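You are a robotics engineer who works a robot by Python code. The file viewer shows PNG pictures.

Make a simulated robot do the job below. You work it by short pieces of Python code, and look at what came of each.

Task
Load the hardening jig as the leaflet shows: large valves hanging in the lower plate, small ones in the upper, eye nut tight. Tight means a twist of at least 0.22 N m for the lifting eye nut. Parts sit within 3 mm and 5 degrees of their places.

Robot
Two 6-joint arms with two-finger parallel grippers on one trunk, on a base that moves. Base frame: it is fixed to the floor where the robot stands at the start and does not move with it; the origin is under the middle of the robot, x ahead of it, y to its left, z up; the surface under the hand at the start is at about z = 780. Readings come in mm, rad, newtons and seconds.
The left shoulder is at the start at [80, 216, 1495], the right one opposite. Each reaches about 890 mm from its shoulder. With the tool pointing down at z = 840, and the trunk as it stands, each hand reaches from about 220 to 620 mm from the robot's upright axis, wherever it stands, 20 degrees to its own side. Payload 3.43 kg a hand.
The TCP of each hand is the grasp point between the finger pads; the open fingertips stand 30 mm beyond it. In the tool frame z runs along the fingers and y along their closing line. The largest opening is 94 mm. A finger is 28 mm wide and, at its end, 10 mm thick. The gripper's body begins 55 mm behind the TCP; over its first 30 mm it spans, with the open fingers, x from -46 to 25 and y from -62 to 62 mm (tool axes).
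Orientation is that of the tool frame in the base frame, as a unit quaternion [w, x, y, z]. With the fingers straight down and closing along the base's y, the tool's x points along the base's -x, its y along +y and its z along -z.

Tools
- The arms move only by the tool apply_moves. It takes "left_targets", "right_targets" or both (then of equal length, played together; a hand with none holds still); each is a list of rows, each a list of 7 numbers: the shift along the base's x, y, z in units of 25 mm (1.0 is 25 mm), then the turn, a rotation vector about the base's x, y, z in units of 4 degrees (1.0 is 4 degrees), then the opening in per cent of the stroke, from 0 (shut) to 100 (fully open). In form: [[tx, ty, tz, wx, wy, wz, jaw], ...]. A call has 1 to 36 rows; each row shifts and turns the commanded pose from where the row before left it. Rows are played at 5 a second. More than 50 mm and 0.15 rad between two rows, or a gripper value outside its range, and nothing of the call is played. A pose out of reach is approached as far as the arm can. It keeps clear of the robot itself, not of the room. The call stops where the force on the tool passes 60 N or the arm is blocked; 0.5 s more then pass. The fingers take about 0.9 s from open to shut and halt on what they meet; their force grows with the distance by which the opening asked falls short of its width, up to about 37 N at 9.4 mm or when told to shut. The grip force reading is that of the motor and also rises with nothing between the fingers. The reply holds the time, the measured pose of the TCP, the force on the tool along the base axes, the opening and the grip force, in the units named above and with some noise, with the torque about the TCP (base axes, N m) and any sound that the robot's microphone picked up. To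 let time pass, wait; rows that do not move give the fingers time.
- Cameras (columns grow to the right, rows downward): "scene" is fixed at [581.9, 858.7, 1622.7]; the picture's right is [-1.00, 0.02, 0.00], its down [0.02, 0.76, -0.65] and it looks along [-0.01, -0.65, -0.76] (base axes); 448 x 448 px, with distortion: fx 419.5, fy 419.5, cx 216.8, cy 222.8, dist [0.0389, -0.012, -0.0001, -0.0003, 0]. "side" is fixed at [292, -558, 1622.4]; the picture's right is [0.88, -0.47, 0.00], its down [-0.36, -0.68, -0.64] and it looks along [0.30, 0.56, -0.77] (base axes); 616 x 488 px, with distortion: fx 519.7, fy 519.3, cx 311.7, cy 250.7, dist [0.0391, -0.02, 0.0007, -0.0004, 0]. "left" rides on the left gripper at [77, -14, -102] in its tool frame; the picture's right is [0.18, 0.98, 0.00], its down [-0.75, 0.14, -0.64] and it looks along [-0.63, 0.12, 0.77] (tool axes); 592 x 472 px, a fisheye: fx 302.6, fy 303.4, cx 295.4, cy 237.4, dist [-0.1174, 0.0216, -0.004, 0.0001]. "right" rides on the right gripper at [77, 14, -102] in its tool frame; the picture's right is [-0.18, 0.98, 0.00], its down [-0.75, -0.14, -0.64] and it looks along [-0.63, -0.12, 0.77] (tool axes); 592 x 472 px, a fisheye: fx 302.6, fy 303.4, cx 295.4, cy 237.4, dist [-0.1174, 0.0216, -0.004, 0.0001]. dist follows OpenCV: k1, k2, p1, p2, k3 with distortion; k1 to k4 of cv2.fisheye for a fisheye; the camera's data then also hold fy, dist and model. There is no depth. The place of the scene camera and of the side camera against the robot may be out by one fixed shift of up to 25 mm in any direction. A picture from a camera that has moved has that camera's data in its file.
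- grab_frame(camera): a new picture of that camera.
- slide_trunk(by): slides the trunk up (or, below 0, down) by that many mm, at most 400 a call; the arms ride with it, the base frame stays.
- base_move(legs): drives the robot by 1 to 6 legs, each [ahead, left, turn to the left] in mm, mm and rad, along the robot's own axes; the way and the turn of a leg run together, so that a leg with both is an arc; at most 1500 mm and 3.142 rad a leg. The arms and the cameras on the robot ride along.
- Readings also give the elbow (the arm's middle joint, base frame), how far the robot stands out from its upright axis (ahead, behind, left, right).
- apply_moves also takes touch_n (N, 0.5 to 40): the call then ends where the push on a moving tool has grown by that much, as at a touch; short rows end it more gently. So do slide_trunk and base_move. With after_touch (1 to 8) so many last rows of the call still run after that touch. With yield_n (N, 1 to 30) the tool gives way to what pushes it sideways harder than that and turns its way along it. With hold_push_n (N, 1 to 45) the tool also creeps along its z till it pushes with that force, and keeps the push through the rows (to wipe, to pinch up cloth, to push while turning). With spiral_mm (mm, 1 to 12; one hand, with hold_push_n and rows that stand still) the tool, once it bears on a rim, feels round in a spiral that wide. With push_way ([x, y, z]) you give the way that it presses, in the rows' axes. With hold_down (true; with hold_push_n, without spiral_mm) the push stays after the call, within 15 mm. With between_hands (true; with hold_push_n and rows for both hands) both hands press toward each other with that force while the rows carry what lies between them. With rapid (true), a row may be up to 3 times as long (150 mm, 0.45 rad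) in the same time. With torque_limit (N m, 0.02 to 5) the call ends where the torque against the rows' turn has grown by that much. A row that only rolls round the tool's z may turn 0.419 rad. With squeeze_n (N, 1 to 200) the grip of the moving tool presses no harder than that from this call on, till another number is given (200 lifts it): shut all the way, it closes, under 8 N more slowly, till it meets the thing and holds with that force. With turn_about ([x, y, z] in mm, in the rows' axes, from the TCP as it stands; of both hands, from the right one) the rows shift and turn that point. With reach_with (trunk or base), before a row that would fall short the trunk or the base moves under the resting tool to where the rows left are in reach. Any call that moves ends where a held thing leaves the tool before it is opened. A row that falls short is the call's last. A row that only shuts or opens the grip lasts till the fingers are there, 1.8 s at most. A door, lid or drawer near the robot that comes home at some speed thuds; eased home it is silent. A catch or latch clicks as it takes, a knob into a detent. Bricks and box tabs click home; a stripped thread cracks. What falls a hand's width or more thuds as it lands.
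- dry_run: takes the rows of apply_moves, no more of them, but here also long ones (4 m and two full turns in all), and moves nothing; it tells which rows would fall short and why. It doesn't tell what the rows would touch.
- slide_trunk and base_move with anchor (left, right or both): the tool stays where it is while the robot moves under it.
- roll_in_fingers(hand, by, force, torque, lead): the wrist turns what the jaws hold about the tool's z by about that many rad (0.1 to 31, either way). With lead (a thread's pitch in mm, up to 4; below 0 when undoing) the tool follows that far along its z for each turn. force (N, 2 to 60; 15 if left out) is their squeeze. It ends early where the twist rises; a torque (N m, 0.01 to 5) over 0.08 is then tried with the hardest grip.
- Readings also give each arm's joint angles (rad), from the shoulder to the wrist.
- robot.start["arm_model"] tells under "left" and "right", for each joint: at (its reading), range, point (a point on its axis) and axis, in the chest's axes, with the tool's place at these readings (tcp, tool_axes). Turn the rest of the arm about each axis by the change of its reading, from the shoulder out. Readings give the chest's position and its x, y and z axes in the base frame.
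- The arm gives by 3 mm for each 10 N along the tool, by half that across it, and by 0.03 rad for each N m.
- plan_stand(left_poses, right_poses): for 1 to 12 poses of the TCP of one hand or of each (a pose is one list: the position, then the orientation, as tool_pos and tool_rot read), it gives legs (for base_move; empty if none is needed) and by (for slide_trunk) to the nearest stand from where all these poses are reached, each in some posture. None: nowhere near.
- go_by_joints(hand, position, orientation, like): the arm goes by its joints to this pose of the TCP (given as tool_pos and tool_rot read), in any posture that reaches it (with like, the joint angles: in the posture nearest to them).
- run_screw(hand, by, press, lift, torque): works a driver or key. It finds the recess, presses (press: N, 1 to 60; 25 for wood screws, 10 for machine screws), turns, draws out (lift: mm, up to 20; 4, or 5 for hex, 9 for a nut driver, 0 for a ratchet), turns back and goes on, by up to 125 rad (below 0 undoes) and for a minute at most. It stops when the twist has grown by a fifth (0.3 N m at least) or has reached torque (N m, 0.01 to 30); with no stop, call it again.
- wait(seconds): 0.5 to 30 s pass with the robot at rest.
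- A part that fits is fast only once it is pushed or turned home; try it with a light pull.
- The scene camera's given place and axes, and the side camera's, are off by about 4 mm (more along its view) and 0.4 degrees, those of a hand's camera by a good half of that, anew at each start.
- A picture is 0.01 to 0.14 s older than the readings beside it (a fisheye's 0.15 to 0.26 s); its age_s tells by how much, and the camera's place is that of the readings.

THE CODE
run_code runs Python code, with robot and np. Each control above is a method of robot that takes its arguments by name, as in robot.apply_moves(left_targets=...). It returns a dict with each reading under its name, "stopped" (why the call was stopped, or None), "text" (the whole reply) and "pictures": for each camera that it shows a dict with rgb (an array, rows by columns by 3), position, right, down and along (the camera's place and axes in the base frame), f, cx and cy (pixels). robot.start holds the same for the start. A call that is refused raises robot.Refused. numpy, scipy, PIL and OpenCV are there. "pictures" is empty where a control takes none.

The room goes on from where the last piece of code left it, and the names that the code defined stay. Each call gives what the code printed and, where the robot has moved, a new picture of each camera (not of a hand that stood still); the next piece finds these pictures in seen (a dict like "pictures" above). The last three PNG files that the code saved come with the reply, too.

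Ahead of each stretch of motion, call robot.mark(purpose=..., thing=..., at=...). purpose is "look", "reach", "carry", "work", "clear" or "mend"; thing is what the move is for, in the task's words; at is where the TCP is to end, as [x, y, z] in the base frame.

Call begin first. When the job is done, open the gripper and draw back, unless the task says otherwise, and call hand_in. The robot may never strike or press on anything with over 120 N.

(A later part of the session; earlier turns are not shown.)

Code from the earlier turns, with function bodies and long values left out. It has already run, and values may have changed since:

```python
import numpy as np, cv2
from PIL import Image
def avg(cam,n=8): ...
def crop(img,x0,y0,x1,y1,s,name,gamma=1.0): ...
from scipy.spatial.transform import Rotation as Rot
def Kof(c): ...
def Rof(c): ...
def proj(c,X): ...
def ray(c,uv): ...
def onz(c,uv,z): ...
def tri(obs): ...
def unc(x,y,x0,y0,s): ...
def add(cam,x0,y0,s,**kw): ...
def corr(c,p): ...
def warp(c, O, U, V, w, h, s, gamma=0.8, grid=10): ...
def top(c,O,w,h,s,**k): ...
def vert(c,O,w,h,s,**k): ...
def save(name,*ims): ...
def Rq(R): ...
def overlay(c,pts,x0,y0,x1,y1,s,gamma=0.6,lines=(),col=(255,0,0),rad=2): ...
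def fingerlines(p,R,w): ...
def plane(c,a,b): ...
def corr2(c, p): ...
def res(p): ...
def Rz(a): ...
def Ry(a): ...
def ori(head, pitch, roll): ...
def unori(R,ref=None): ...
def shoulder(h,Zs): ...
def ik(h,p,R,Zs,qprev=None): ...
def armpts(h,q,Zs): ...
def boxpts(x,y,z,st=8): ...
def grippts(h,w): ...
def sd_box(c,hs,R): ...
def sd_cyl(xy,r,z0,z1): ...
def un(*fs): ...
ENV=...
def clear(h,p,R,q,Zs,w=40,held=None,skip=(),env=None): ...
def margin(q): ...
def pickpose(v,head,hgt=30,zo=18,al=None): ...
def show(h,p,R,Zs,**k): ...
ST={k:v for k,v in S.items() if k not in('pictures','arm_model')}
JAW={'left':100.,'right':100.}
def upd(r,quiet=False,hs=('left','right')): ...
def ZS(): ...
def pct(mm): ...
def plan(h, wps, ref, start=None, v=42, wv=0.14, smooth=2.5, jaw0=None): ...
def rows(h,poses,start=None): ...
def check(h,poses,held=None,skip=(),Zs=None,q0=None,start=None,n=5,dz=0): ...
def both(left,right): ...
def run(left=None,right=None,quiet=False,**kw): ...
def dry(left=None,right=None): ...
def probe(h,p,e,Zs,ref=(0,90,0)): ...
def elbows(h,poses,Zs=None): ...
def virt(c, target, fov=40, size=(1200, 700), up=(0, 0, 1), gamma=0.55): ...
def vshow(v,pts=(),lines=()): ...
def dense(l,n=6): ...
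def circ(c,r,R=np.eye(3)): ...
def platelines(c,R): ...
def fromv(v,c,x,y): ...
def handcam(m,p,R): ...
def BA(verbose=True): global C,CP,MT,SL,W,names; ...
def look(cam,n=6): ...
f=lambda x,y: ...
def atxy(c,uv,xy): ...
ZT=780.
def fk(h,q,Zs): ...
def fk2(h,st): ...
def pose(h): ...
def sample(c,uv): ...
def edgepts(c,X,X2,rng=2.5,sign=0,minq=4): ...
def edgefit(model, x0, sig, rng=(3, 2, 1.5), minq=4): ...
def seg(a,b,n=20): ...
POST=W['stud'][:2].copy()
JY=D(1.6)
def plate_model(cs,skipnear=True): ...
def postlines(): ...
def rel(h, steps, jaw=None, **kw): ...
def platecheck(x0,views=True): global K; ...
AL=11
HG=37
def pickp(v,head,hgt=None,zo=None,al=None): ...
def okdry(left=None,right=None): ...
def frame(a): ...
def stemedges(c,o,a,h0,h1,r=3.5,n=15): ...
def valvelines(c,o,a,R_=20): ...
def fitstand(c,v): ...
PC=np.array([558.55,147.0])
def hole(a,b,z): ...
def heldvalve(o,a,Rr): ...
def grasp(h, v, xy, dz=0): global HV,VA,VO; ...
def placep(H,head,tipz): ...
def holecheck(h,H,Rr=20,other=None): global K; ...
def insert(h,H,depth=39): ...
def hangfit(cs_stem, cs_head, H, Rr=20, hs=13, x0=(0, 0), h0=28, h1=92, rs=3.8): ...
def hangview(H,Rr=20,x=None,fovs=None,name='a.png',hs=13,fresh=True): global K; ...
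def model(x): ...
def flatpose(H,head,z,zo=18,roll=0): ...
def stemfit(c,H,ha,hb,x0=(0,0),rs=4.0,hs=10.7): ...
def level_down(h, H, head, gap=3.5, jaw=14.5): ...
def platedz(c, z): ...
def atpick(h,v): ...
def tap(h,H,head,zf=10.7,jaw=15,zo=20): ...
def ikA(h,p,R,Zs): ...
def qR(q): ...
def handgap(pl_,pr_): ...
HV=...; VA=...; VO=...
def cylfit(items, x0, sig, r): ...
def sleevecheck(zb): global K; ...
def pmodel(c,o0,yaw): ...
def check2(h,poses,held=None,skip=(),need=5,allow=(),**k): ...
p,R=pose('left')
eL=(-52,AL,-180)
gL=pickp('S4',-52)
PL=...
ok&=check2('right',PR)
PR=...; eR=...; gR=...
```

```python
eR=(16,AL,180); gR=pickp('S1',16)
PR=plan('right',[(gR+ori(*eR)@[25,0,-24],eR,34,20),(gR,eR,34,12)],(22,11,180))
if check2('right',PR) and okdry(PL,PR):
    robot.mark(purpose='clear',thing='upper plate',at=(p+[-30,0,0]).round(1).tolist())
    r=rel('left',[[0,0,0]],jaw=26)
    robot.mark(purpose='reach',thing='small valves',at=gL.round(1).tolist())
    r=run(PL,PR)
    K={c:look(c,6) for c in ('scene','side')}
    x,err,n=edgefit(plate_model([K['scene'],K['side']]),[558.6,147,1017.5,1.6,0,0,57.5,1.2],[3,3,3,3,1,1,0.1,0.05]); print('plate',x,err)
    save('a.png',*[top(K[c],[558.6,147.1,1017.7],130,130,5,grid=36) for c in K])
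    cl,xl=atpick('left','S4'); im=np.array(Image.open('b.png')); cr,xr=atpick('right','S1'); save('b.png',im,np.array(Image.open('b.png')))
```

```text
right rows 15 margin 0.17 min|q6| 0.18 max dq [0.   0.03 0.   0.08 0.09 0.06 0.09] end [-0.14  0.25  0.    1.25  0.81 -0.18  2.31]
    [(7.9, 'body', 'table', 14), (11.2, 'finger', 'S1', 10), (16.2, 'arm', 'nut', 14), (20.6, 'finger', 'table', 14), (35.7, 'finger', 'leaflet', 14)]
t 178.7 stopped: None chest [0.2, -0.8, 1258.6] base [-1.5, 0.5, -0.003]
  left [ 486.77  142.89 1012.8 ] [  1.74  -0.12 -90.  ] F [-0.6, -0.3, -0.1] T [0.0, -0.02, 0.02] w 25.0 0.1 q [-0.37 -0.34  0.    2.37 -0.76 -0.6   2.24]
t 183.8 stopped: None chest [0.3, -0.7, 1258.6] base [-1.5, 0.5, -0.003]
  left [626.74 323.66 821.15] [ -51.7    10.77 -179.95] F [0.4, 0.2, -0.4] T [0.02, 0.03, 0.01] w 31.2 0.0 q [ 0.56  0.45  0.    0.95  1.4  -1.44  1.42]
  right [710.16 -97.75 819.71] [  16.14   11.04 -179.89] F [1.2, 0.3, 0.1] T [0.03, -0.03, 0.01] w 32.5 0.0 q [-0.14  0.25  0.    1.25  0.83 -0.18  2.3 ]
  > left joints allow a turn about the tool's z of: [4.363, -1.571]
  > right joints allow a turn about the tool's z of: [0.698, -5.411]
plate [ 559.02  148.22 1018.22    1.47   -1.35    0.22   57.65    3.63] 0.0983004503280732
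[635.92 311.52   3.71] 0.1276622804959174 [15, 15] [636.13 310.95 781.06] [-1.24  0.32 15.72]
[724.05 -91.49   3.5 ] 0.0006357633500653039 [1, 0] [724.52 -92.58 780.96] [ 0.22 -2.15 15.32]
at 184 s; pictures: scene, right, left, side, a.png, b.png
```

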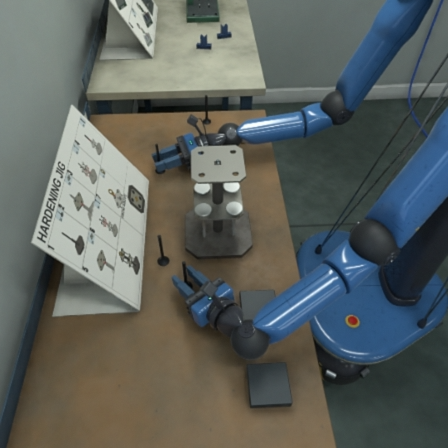

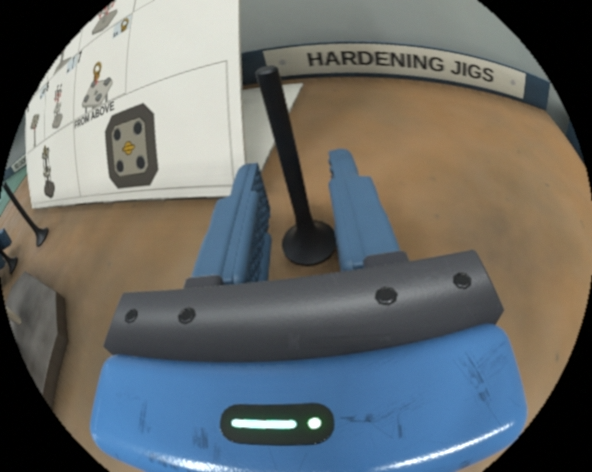

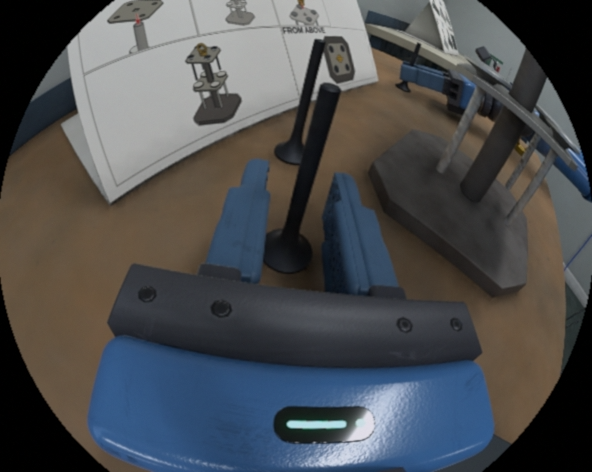

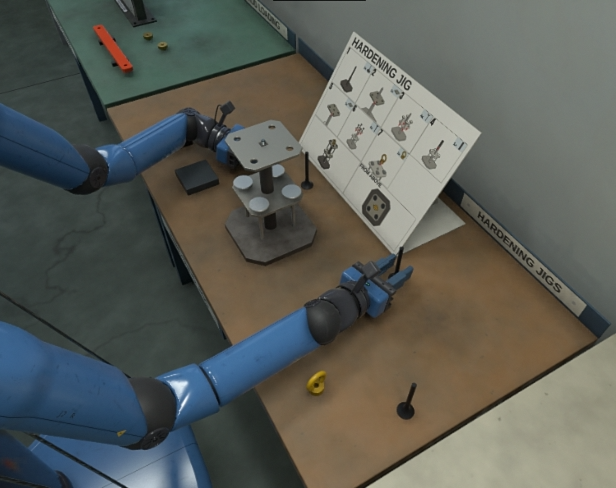

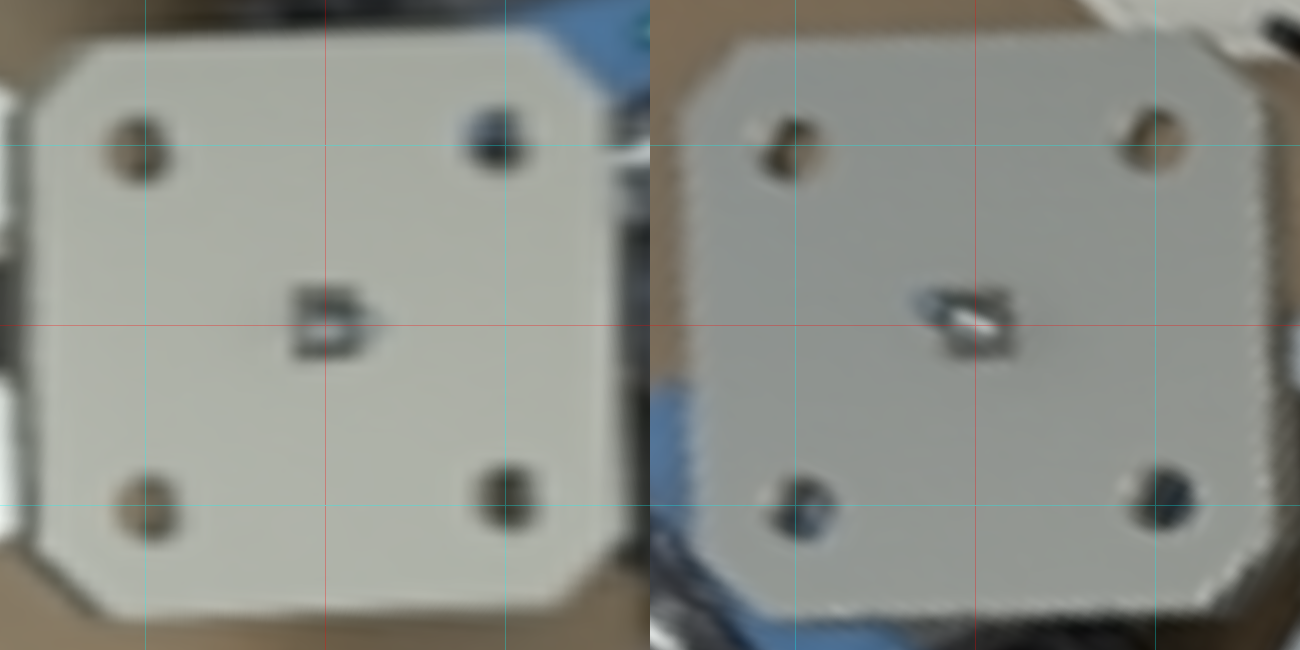

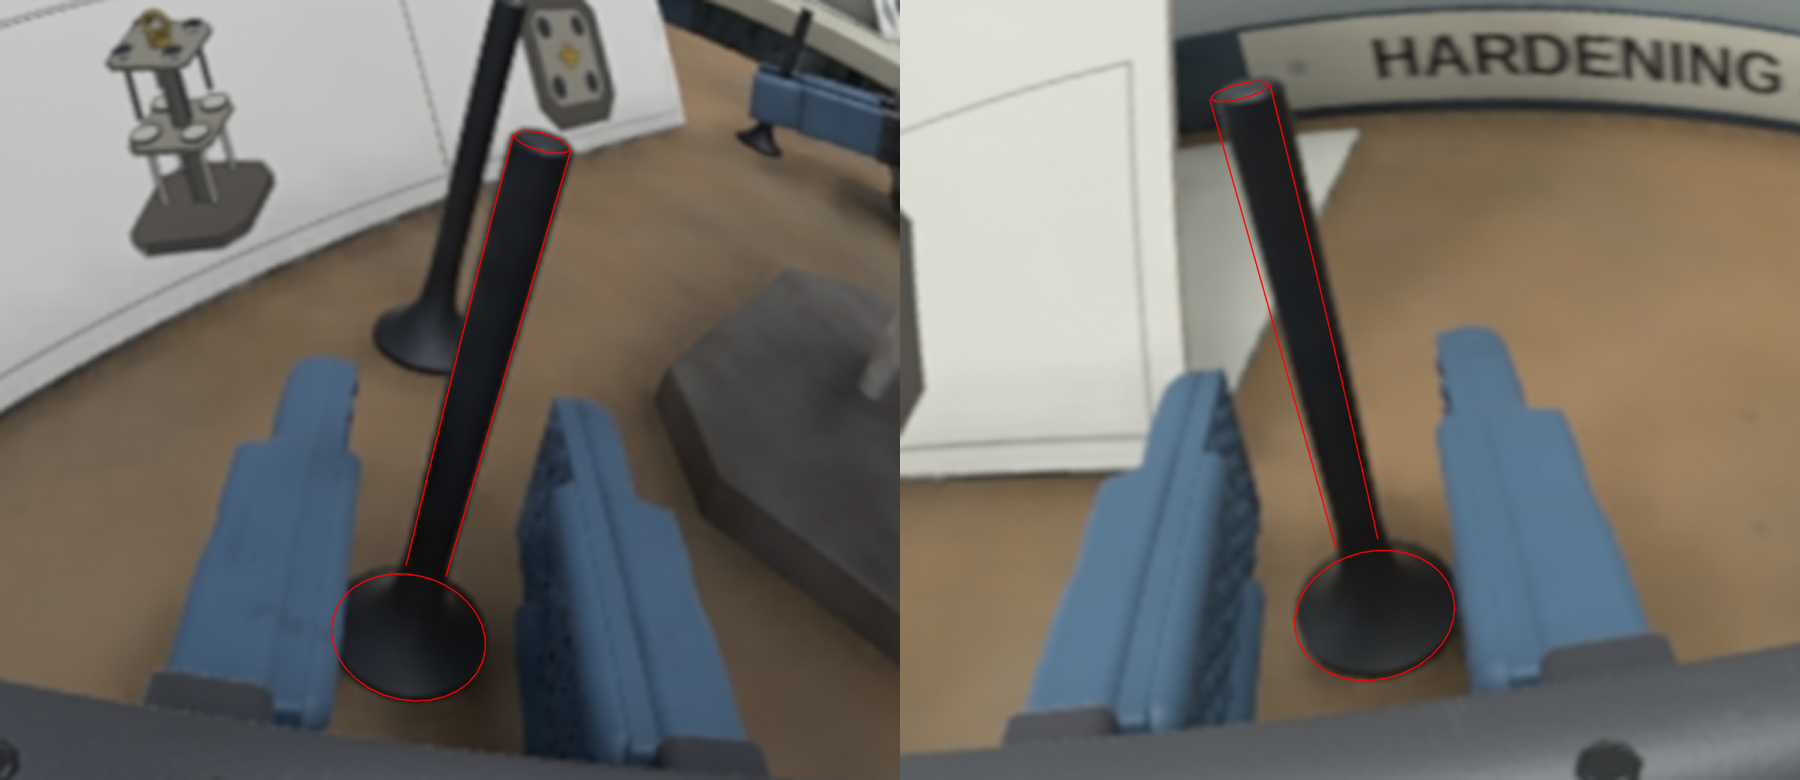

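```python
ZU=1017.5; PCL=PC.copy(); PC=np.array([558.8,147.1]); HELD={}
def use(h):
    global VO,VA,HV
    VO,VA,HV=HELD[h]
def grasp2(spec):
    a={}
    for h,(v,xy,dz) in spec.items():
        p,R=pose(h); t=R.T@(np.array([xy[0],xy[1],ZT+HG])-p); d=R[:,1]*t[1]+[0,0,dz]
        a[h]=[(p+d,R,JAW[h]*0.6),(p+d,R,0)]
        vo=R.T@(np.array([xy[0],xy[1],ZT])-p-d); vo[1]=0; va=R.T@[0,0,1.]; va[1]=0; va/=np.linalg.norm(va)
        HELD[h]=(vo,va,heldvalve(vo,va,14.5)); print(h,t,vo,va); ENV.pop(v)
    return run(a.get('left'),a.get('right'))
r=grasp2({'left':('S4',[636.2,311.1],-1.0),'right':('S1',[725.2,-93.4],0)})
HR=hole(1,-1,ZU); HL=hole(-1,1,ZU)
use('right'); p,R=pose('right'); g,e=placep(HR,60,8)
PR=plan('right',[(p+[-2,0,50],(18,AL,180),0,20),([660,-30,1030],(38,4,100),0),(g+[-3,-12,24],(58,e[1],5),0),(g,e,0,12)],(16,AL,180))
ok=check2('right',PR,held=HV); gRr=placep(HR,60,-39)[0]
use('left'); p,R=pose('left'); g,e=placep(HL,-45,8)
PL=plan('left',[(p+[0,2,50],(-52,AL,-180),0,20),([560,310,1030],(-48,3,-100),0),(g+[-6,12,24],(-45,e[1],-5),0),(g,e,0,12)],(-52,AL,-180))
ok&=check2('left',PL,held=HV); print(elbows('left',PL)[:,1].min(),handgap(PL[-1],PR[-1]))
if ok and all(4<ST[h+'_grip_width']<10 for h in HELD) and okdry(PL,PR):
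    robot.mark(purpose='carry',thing='small valves',at=gRr.round(1).tolist())
    r=run(PL,PR)
    use('right'); holecheck('right',HR,14.5); Image.open('a.png').save('b.png'); use('left'); holecheck('left',HL,14.5)
```

```text
left [-1.14  0.36 16.22] [-36.51   0.    22.94] [ 0.98  0.   -0.19]
right [ 0.34  0.   15.88] [-35.98   0.    22.97] [ 0.98  0.   -0.19]
t 184.6 stopped: None chest [0.6, -0.7, 1258.6] base [-1.5, 0.5, -0.003]
  left [625.32 323.4  819.23] [-51.73  10.88 179.92] F [0.0, -0.2, 0.0] T [-0.02, 0.01, 0.01] w 7.3 36.8 q [ 0.56  0.45  0.    0.95  1.4  -1.44  1.42]
  right [710.49 -97.71 819.25] [  16.13   11.09 -179.89] F [-0.3, 0.2, 0.9] T [0.02, 0.03, -0.01] w 6.8 36.8 q [-0.14  0.25  0.    1.25  0.82 -0.18  2.3 ]
  > left joints allow a turn about the tool's z of: [4.363, -1.571]
  > right joints allow a turn about the tool's z of: [0.698, -5.411]
right rows 31 margin 0.51 min|q6| 0.18 max dq [0.02 0.01 0.   0.07 0.08 0.06 0.15] end [-0.33  0.28  0.    1.81  1.27 -0.74 -1.01]
    [(1.6, 'held', 'table', 0), (7.0, 'held', 'up', 30), (9.3, 'body', 'table', 0), (15.9, 'arm', 'nut', 0), (21.8, 'finger', 'table', 0)]
left rows 30 margin 0.34 min|q6| 1.14 max dq [0.02 0.02 0.   0.08 0.01 0.03 0.13] end [ 0.39 -0.02  0.    2.2   1.5  -1.14 -0.99]
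    [(1.1, 'held', 'table', 0), (7.0, 'held', 'up', 29), (9.0, 'body', 'table', 0), (17.4, 'body', 'P1', 0), (21.9, 'finger', 'table', 0)]
227.3050840886104 67.64393378596249
t 191.1 stopped: None chest [0.5, -0.6, 1258.6] base [-1.5, 0.5, -0.003]
  left [ 512.04  193.4  1084.87] [-44.92 -10.76   0.16] F [-0.4, -0.1, -1.4] T [0.0, 0.02, -0.01] w 7.3 37.2 q [ 0.39 -0.01  0.    2.19  1.5  -1.14 -0.99]
  right [ 586.86   99.46 1086.58] [ 60.01 -10.72  -0.11] F [0.3, 0.3, -0.6] T [-0.02, -0.01, -0.07] w 6.7 37.3 q [-0.33  0.28  0.    1.81  1.25 -0.75 -0.99]
  > left joints allow a turn about the tool's z of: [1.92, -4.014]
  > right joints allow a turn about the tool's z of: [4.014, -1.92]
tip-hole [-1.11  0.63  9.2 ] tilt [-0.07 -0.32]
tip-hole [1.42 0.28 8.02] tilt [0.11 0.12]
at 191 s; pictures: scene, right, left, side, b.png, a.png
```

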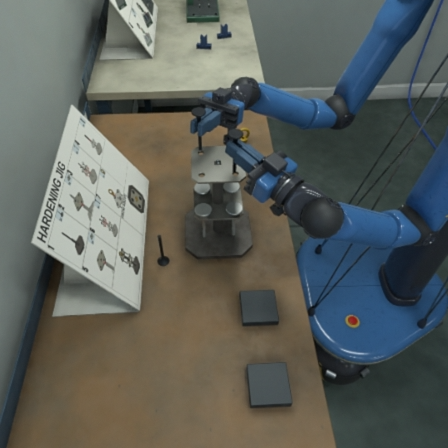

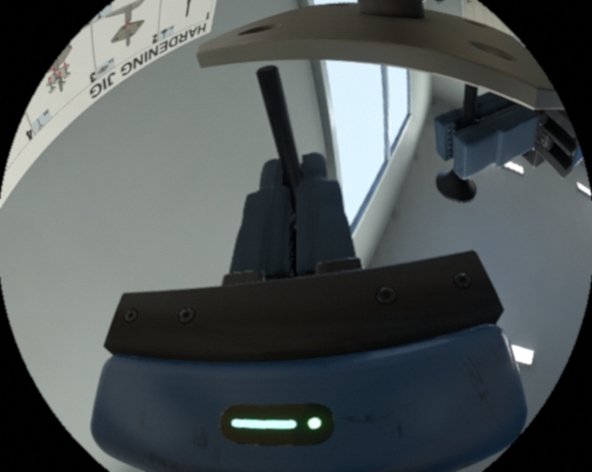

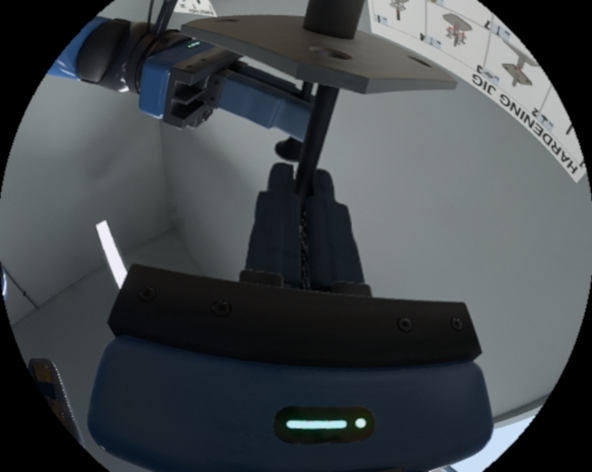

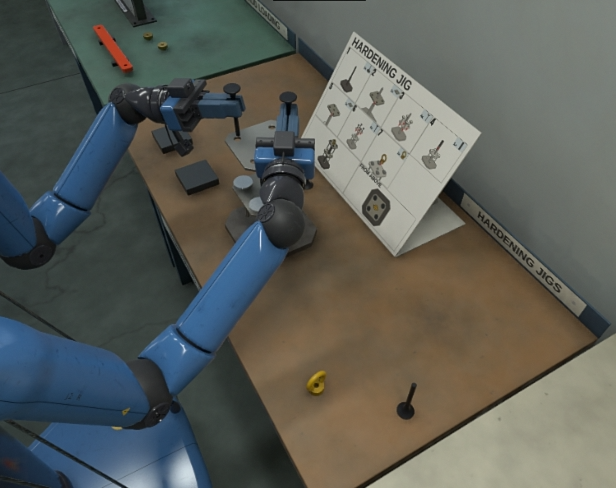

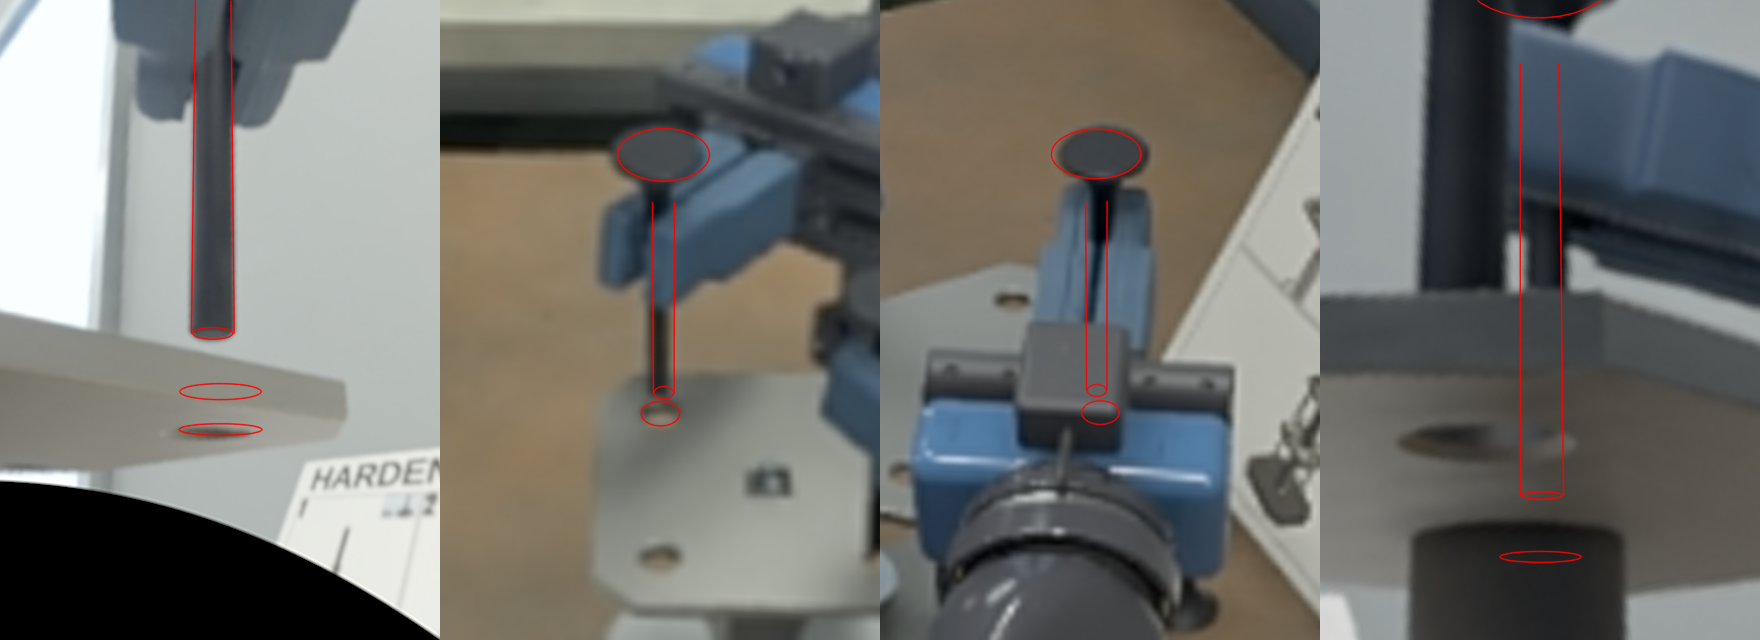

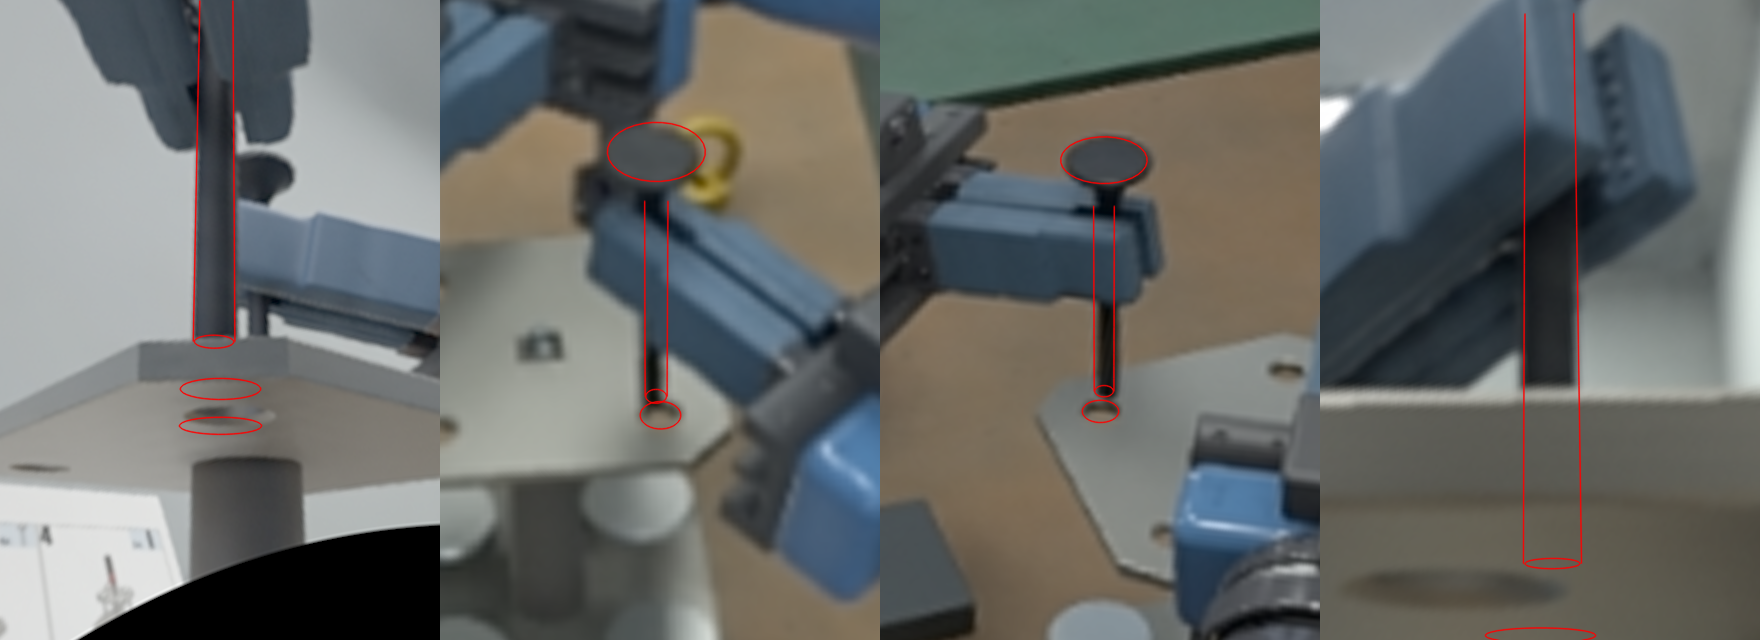

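```python
def rel2(spec,**kw):
    a={}
    for h,(steps,jaw) in spec.items():
        out=[]
        for i,s in enumerate(steps):
            s=list(s)+[0]*(6-len(s)); out.append([float(v) for v in (s[0]/25,s[1]/25,s[2]/25,s[3]/4,s[4]/4,s[5]/4,jaw[i] if hasattr(jaw,'__len__') else jaw)])
        a[h+'_targets']=out; JAW[h]=out[-1][6]
    r=robot.apply_moves(**a,**kw); upd(r,False,list(spec))
    for l in r['text'].split('\n'):
        if not any(l.startswith(s) for s in ('left','right','clock','trunk travel','robot x','stands out','chest')): print('  >',l)
    return r
def levelposes(h,H,head,gap=4,jaw=14.5):
    use(h); p,R=pose(h); piv=VO+VA*((-14-VO[0])/VA[0]); P0=p+R@piv; e=unori(R,(head,0,0)); P1=np.array([P0[0],P0[1],H[2]+gap+28]); out=[(p,R,jaw)]
    for f,fz in ((0.25,0.15),(0.55,0.4),(0.85,0.75),(1,1)):
        Rn=ori(e[0],e[1]*(1-f),e[2]*(1-f)); out.append((P0+(P1-P0)*fz-Rn@piv,Rn,jaw))
    return out
r=rel2({'left':([[-2.6,-0.6,-1.5]]+[[0,0,-4.85]]*9,0),'right':([[-0.5,0,-3]]+[[0,0,-5]]*9,0)},touch_n=3)
if not r['stopped']:
    r=run(levelposes('left',HL+[0,0,0.6],-45),levelposes('right',HR,60))
    r=rel2({h:([[0,0,0]]*3,[25,38,38]) for h in ('left','right')})
    r=upd(robot.wait(seconds=0.6),True)
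    hangview(HR,14.5,hs=10,name='b.png'); hangview(HL,14.5,hs=10,fresh=False)
```

```text
t 193.5 stopped: None chest [0.4, -0.7, 1258.6] base [-1.5, 0.5, -0.003]
  left [ 508.28  192.88 1040.31] [-45.02 -10.81   0.07] F [-0.9, -1.0, -0.1] T [0.03, 0.0, 0.01] w 7.3 37.4 q [ 0.4  -0.08  0.    2.11  1.57 -1.14 -1.15]
  right [ 586.39  100.5  1038.78] [ 60.15 -10.7   -0.06] F [-0.3, -0.3, -1.4] T [0.01, -0.01, -0.02] w 6.7 37.1 q [-0.34  0.24  0.    1.72  1.4  -0.71 -1.19]
t 196.3 stopped: None chest [0.4, -0.7, 1258.6] base [-1.5, 0.5, -0.003]
  left [ 506.24  194.84 1036.98] [-44.92  -0.05   0.27] F [-0.2, -0.1, 0.4] T [0.02, 0.04, -0.01] w 13.8 0.7 q [ 0.42 -0.04  0.    2.19  1.36 -1.26 -0.97]
  right [ 585.98   96.46 1034.68] [60.18 -0.21  0.17] F [-0.7, -0.2, -0.4] T [-0.02, 0.02, 0.0] w 13.0 0.3 q [-0.32  0.26  0.    1.8   1.09 -0.85 -0.9 ]
  > left joints allow a turn about the tool's z of: [1.92, -3.84]
  > right joints allow a turn about the tool's z of: [3.84, -2.094]
t 198.6 stopped: None chest [0.3, -0.7, 1258.6] base [-1.5, 0.5, -0.003]
  left [ 506.33  195.19 1036.65] [-44.91  -0.03   0.25] F [0.2, -0.3, -0.9] T [-0.02, 0.04, 0.0] w 35.8 0.1 q [ 0.42 -0.04  0.    2.19  1.36 -1.26 -0.97]
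  right [ 585.15   98.26 1034.71] [60.01 -0.25 -0.05] F [-0.6, 0.7, 1.0] T [0.03, 0.0, -0.01] w 35.6 0.2 q [-0.33  0.26  0.    1.8   1.09 -0.84 -0.9 ]
at 199 s; pictures: scene, right, left, side, b.png, a.png
```

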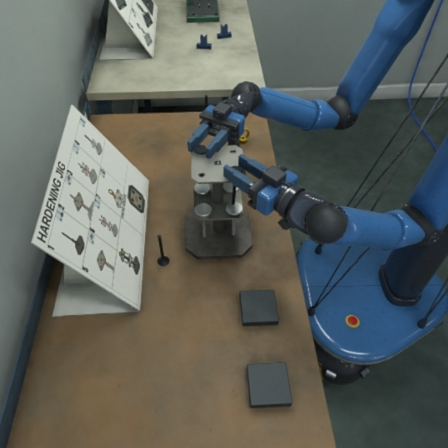

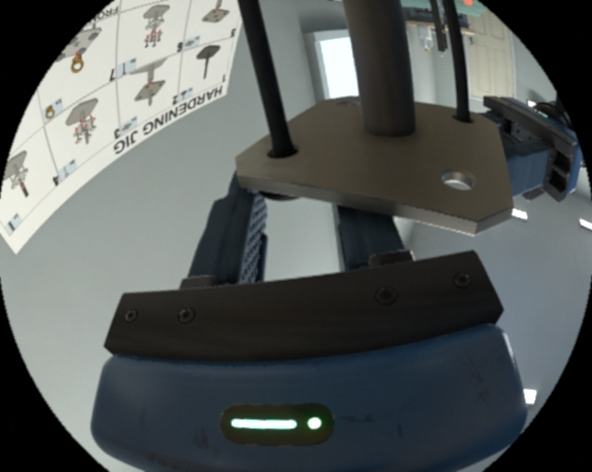

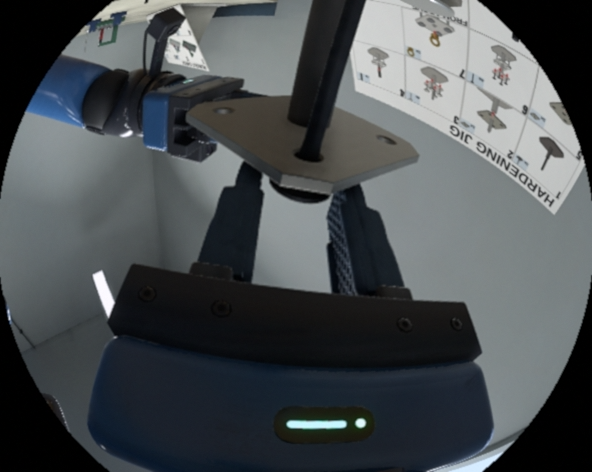

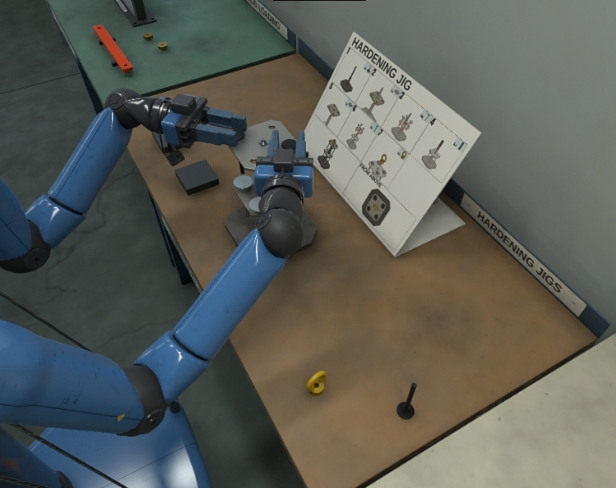

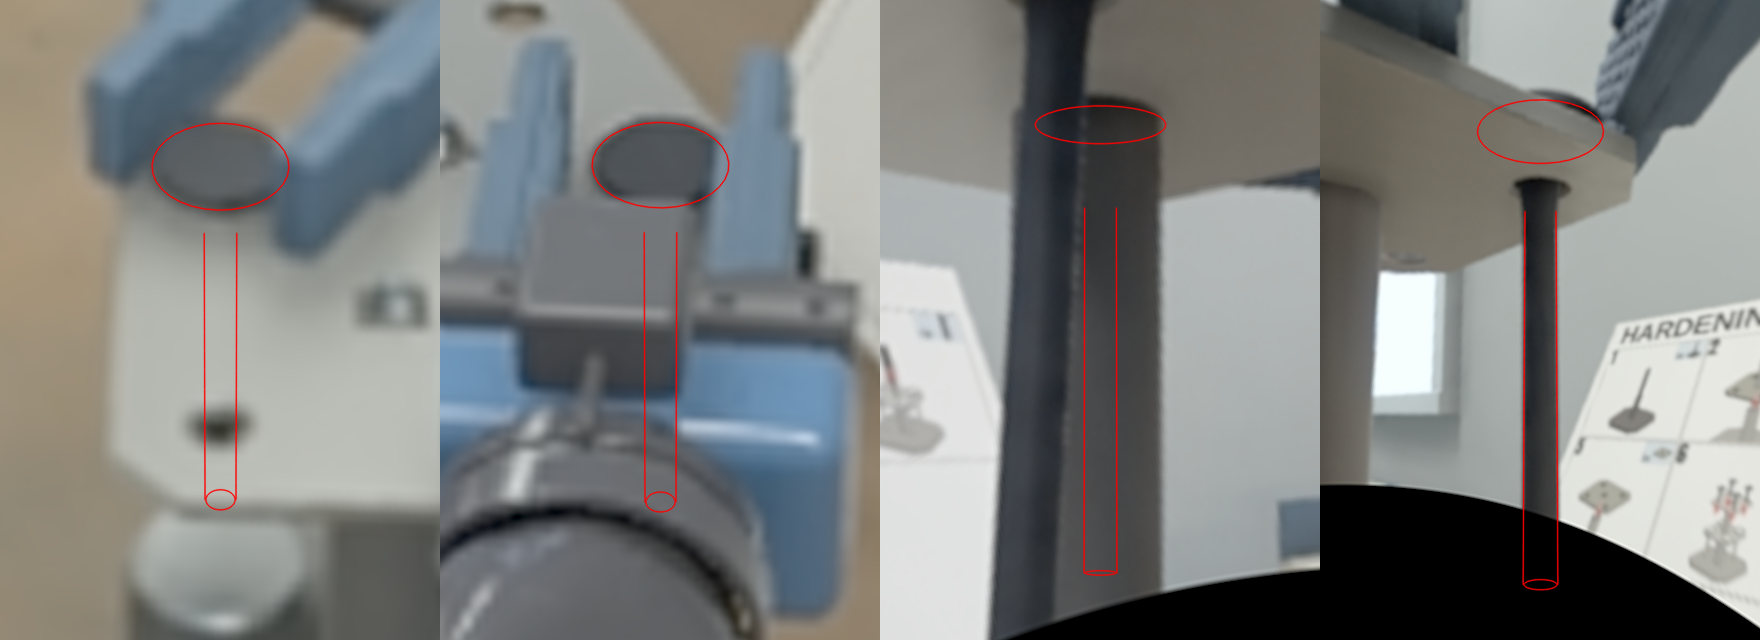

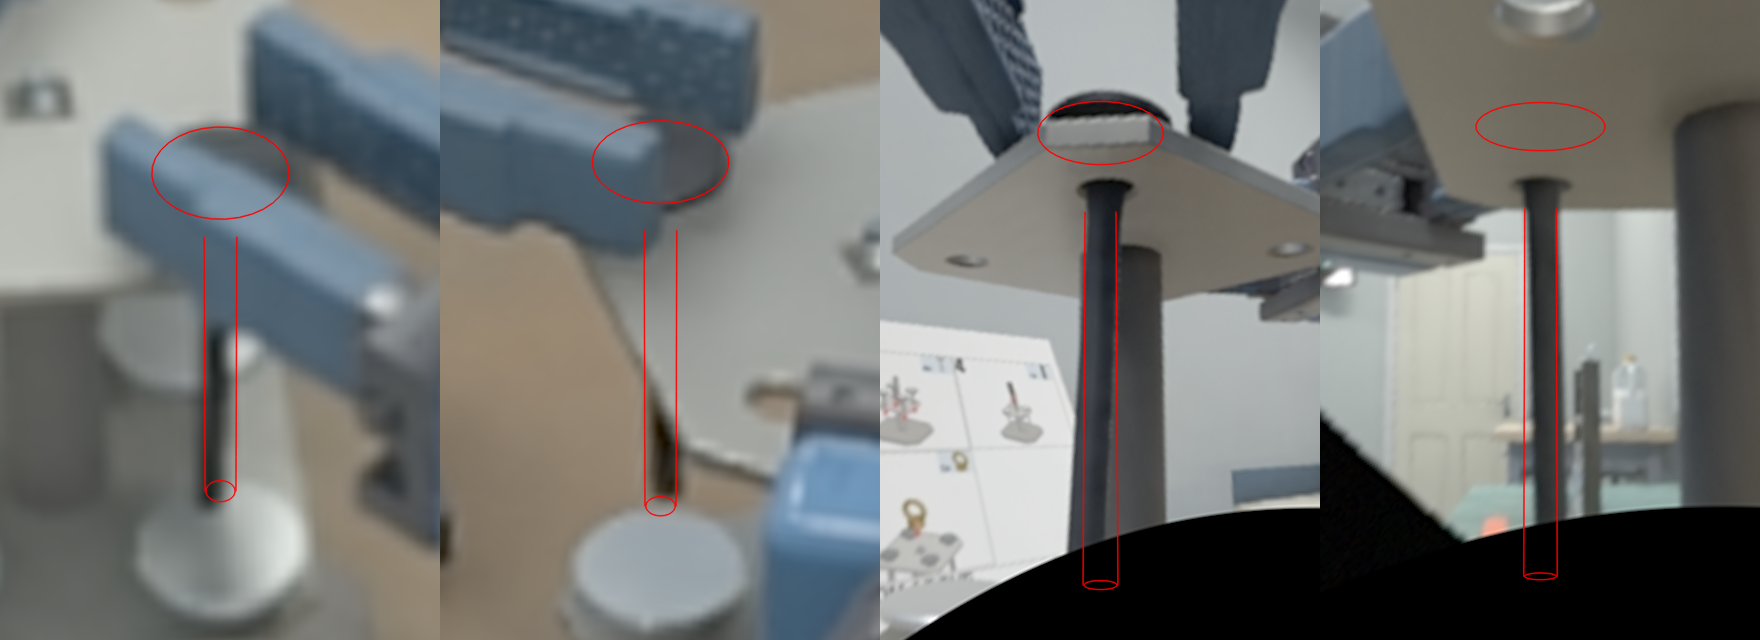

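```python
print(hangfit([(K['right'],28,70)],[K['scene']],HR,Rr=14.5,rs=3.9,hs=10)[:3])
def tap2(spec,zf=10.0,jaw=13,zo=16):
    a={}
    for h,(H,head) in spec.items():
        p,R=pose(h); gd,Rg=flatpose(H,head,zf,zo); g=gd+[0,0,5.5]; j=JAW[h]
        a[h]=[(p+(g-p)*0.5,Rg,j),(g,Rg,j),(g,Rg,jaw)]
    robot.mark(purpose='work',thing='small valves',at=gd.round(1).tolist())
    run(a.get('left'),a.get('right'),quiet=True)
    for h in spec:
        c=look(h,4); d,err=platedz(c,ZU); p,R=pose(h); gap=p[2]-d[2]-(ZU+zf+14); print(h,d,err,'gap',gap)
        dz=-(np.clip(gap,4,7.5)+1.3)
        rel(h,[[0,0,dz*f] for f in (.36,.23,.15,.13,.13)],touch_n=2.5)
tap2({'right':(HR,60),'left':(HL+[-1,-0.5,0.5],-45)})
hangview(HR,14.5,hs=10,name='b.png'); hangview(HL,14.5,hs=10,fresh=False)
for h in ('left','right'): print(h,pose(h)[0][2]-platedz(K[h],ZU)[0][2]-ZU-14)
```

```text
(array([ 0.46,  0.26,  2.32,  3.46, 13.56]), np.float64(0.10095891640096742), [25, 25, 26])
  > left joints allow a turn about the tool's z of: [2.094, -3.84]
  > right joints allow a turn about the tool's z of: [3.84, -2.094]
right [-0.85 -0.87  0.78] 0.1844822796204654 gap 4.9901967946946115
t 202.4 stopped: stopped in row 5 (right hand): the force on the tool changed by as much as was asked; the commanded pose now lies on the row's line, as far along as the tool got chest [0.1, -0.8, 1258.6] base [-1.5, 0.5, -0.003]
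  right [ 587.94   97.57 1042.94] [60.16  0.2   0.09] F [0.7, -0.3, 0.3] T [0.0, 0.02, 0.04] w 12.4 0.0 q [-0.32  0.27  0.    1.81  1.06 -0.86 -0.86]
  > stopped in row 5 (right hand): the force on the tool changed by as much as was asked; the commanded pose now lies on the row's line, as far along as the tool got
left [-1.05 -1.74  1.62] 0.14409313771046872 gap 5.03896904085218
t 204.1 stopped: stopped in row 5 (left hand): the force on the tool changed by as much as was asked; the commanded pose now lies on the row's line, as far along as the tool got chest [0.1, -0.8, 1258.6] base [-1.5, 0.5, -0.003]
  left [ 510.55  193.04 1043.39] [-44.97   0.35  -0.05] F [0.1, 1.1, 1.5] T [-0.03, -0.03, -0.02] w 11.7 0.0 q [ 0.41 -0.03  0.    2.2   1.34 -1.26 -0.93]
  > stopped in row 5 (left hand): the force on the tool changed by as much as was asked; the commanded pose now lies on the row's line, as far along as the tool got
left 10.75117581888162
right 10.453132713995956
at 204 s; pictures: scene, right, left, side, b.png, a.png
```

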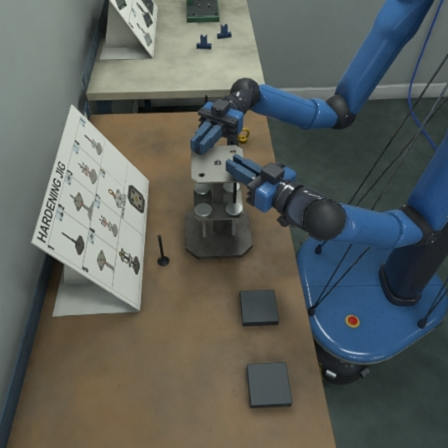

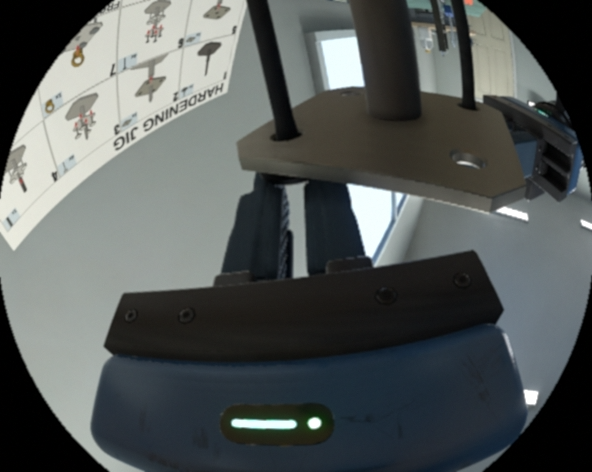

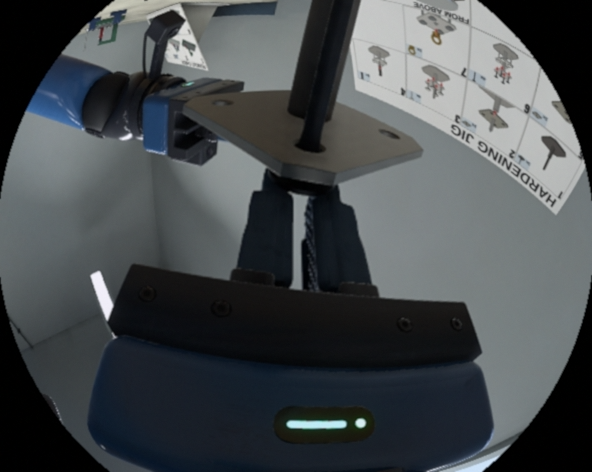

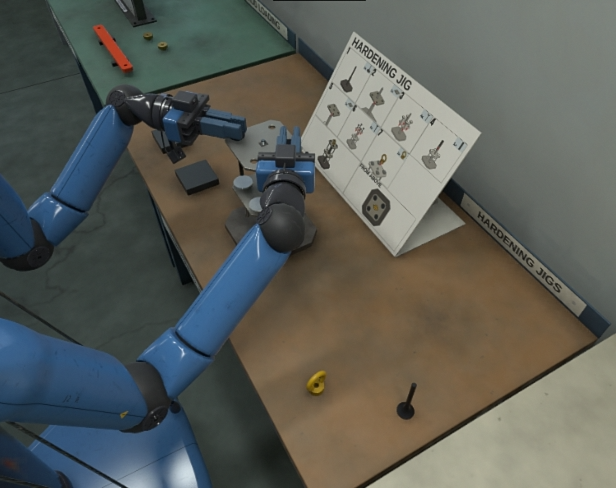

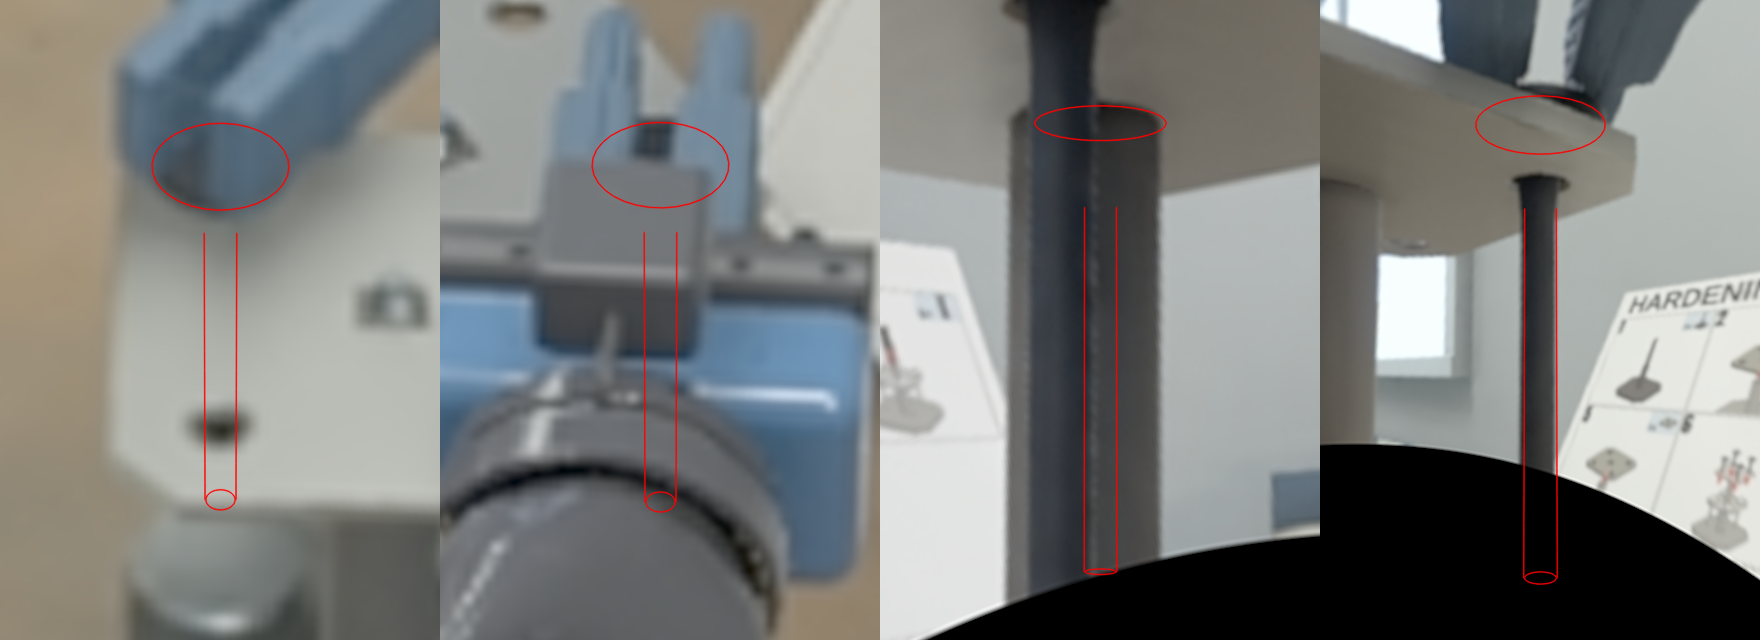

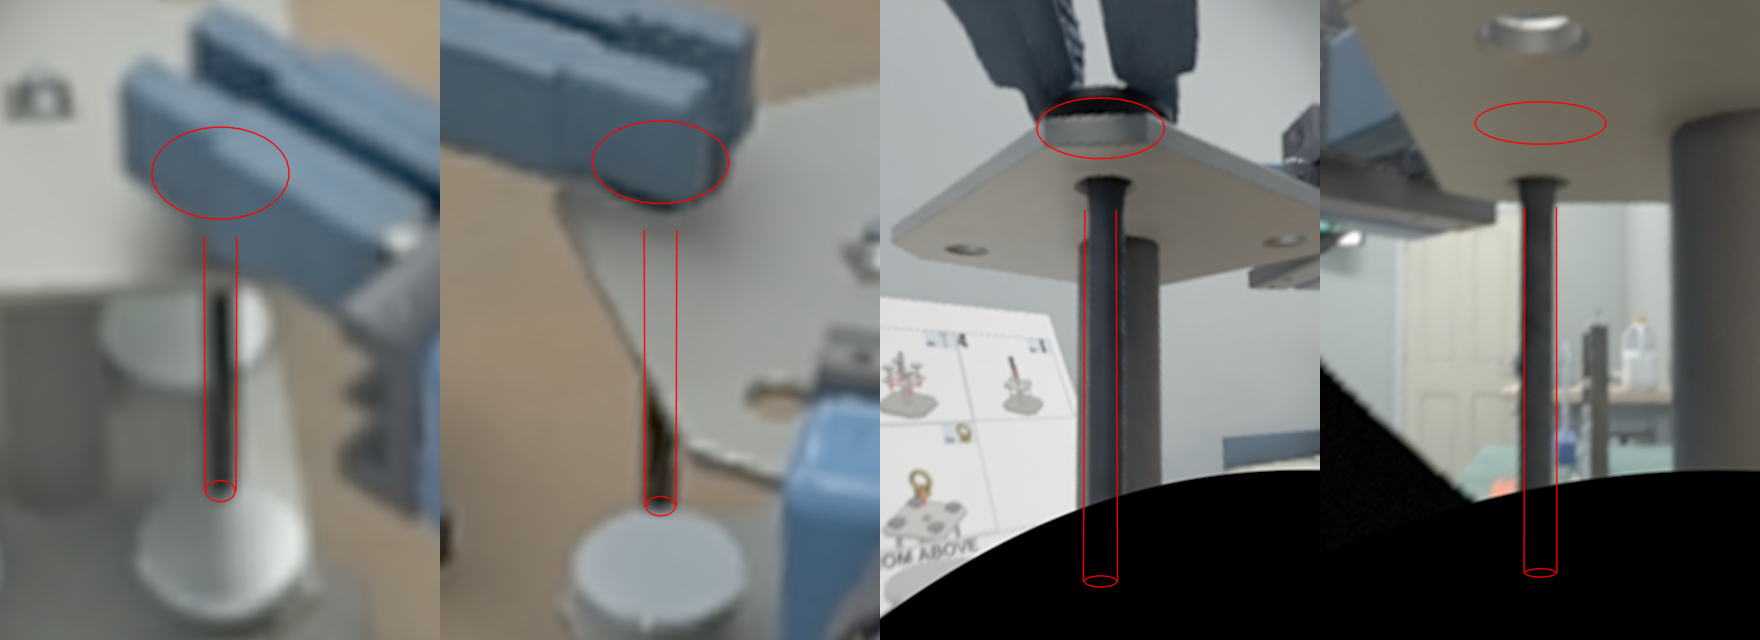

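```python
U1,U2=HR.copy(),HL.copy()
for n_,Hh in (('u1',U1),('u2',U2)): ENV[n_]=un(sd_cyl(Hh,14.5,1020,1028),sd_cyl(Hh,4.5,928,1028))
p,R=pose('left'); eL=(-53,AL,-180); gL=pickp('S3',-53)
PL=plan('left',[(p+[-2,2,20],(-45,0,0),13,12),(p+[-5,45,25],(-47,1,-15),18,22),([610,325,990],(-52,7,-120),28),(gL+ori(*eL)@[105,0,-45],(-53,10,-174),32),(gL+ori(*eL)@[25,0,-24],eL,32,30),(gL,eL,32,14)],(-45,0,0),smooth=2)
ok=check2('left',PL); print(elbows('left',PL)[:,1].min())
p,R=pose('right'); eR=(0,AL,180); gR=pickp('S2',0)
PR=plan('right',[(p+[-1,-3,20],(60,0,0),13,12),([570,-60,1040],(42,3,55),26),(gR+ori(*eR)@[110,-15,-40],(3,10,168),34),(gR+ori(*eR)@[25,0,-24],eR,34,30),(gR,eR,34,14)],(60,0,0),smooth=2)
ok&=check2('right',PR); print(elbows('right',PR)[:,1].max())
if ok and okdry(PL,PR):
    robot.mark(purpose='reach',thing='small valves',at=gR.round(1).tolist())
    r=run(PL,PR)
    hangview(U1,14.5,hs=10.4)
    cl,xl=atpick('left','S3'); im=np.array(Image.open('b.png')); cr,xr=atpick('right','S2'); save('b.png',im,np.array(Image.open('b.png')))
```

```text
left rows 31 margin 0.34 min|q6| 1.26 max dq [0.06 0.03 0.   0.11 0.04 0.06 0.12] end [ 0.38  0.55  0.    0.78  1.44 -1.27  1.38]
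    [(2.8, 'finger', 'u2', 0), (7.9, 'body', 'table', 30), (10.9, 'finger', 'S3', 27), (12.8, 'finger', 'up', 0), (20.6, 'finger', 'table', 30)]
227.12380975947497
right rows 33 margin 0.40 min|q6| 0.43 max dq [0.04 0.03 0.   0.08 0.08 0.06 0.15] end [ 0.38 -0.12  0.    1.7   1.08 -0.43  2.03]
    [(2.4, 'finger', 'u1', 0), (6.1, 'finger', 'S2', 27), (7.9, 'body', 'table', 32), (12.4, 'finger', 'up', 0), (15.5, 'body', 'up', 0)]
-173.0499428768263
t 211.0 stopped: None chest [0.3, -0.8, 1258.6] base [-1.5, 0.5, -0.003]
  left [684.38 247.72 821.2 ] [-53.23  11.1  179.84] F [0.7, -0.4, 0.3] T [0.0, 0.03, 0.01] w 29.0 0.1 q [ 0.38  0.55  0.    0.79  1.44 -1.28  1.39]
  right [ 570.9  -330.36  819.58] [  0.02  10.91 179.88] F [-0.2, 0.7, 0.6] T [-0.01, -0.02, -0.03] w 31.3 0.1 q [ 0.38 -0.12  0.    1.69  1.09 -0.42  2.02]
  > left joints allow a turn about the tool's z of: [4.363, -1.571]
  > right joints allow a turn about the tool's z of: [0.873, -5.061]
[693.29 236.59   3.71] 0.09892259102826226 [15, 15] [694.5  236.54 781.13] [-1.38 -0.48 14.8 ]
[ 584.81 -330.75    3.71] 0.08661496072534138 [15, 15] [ 585.46 -330.79  781.11] [ 0.1   0.39 14.15]
at 211 s; pictures: scene, right, left, side, a.png, b.png
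```

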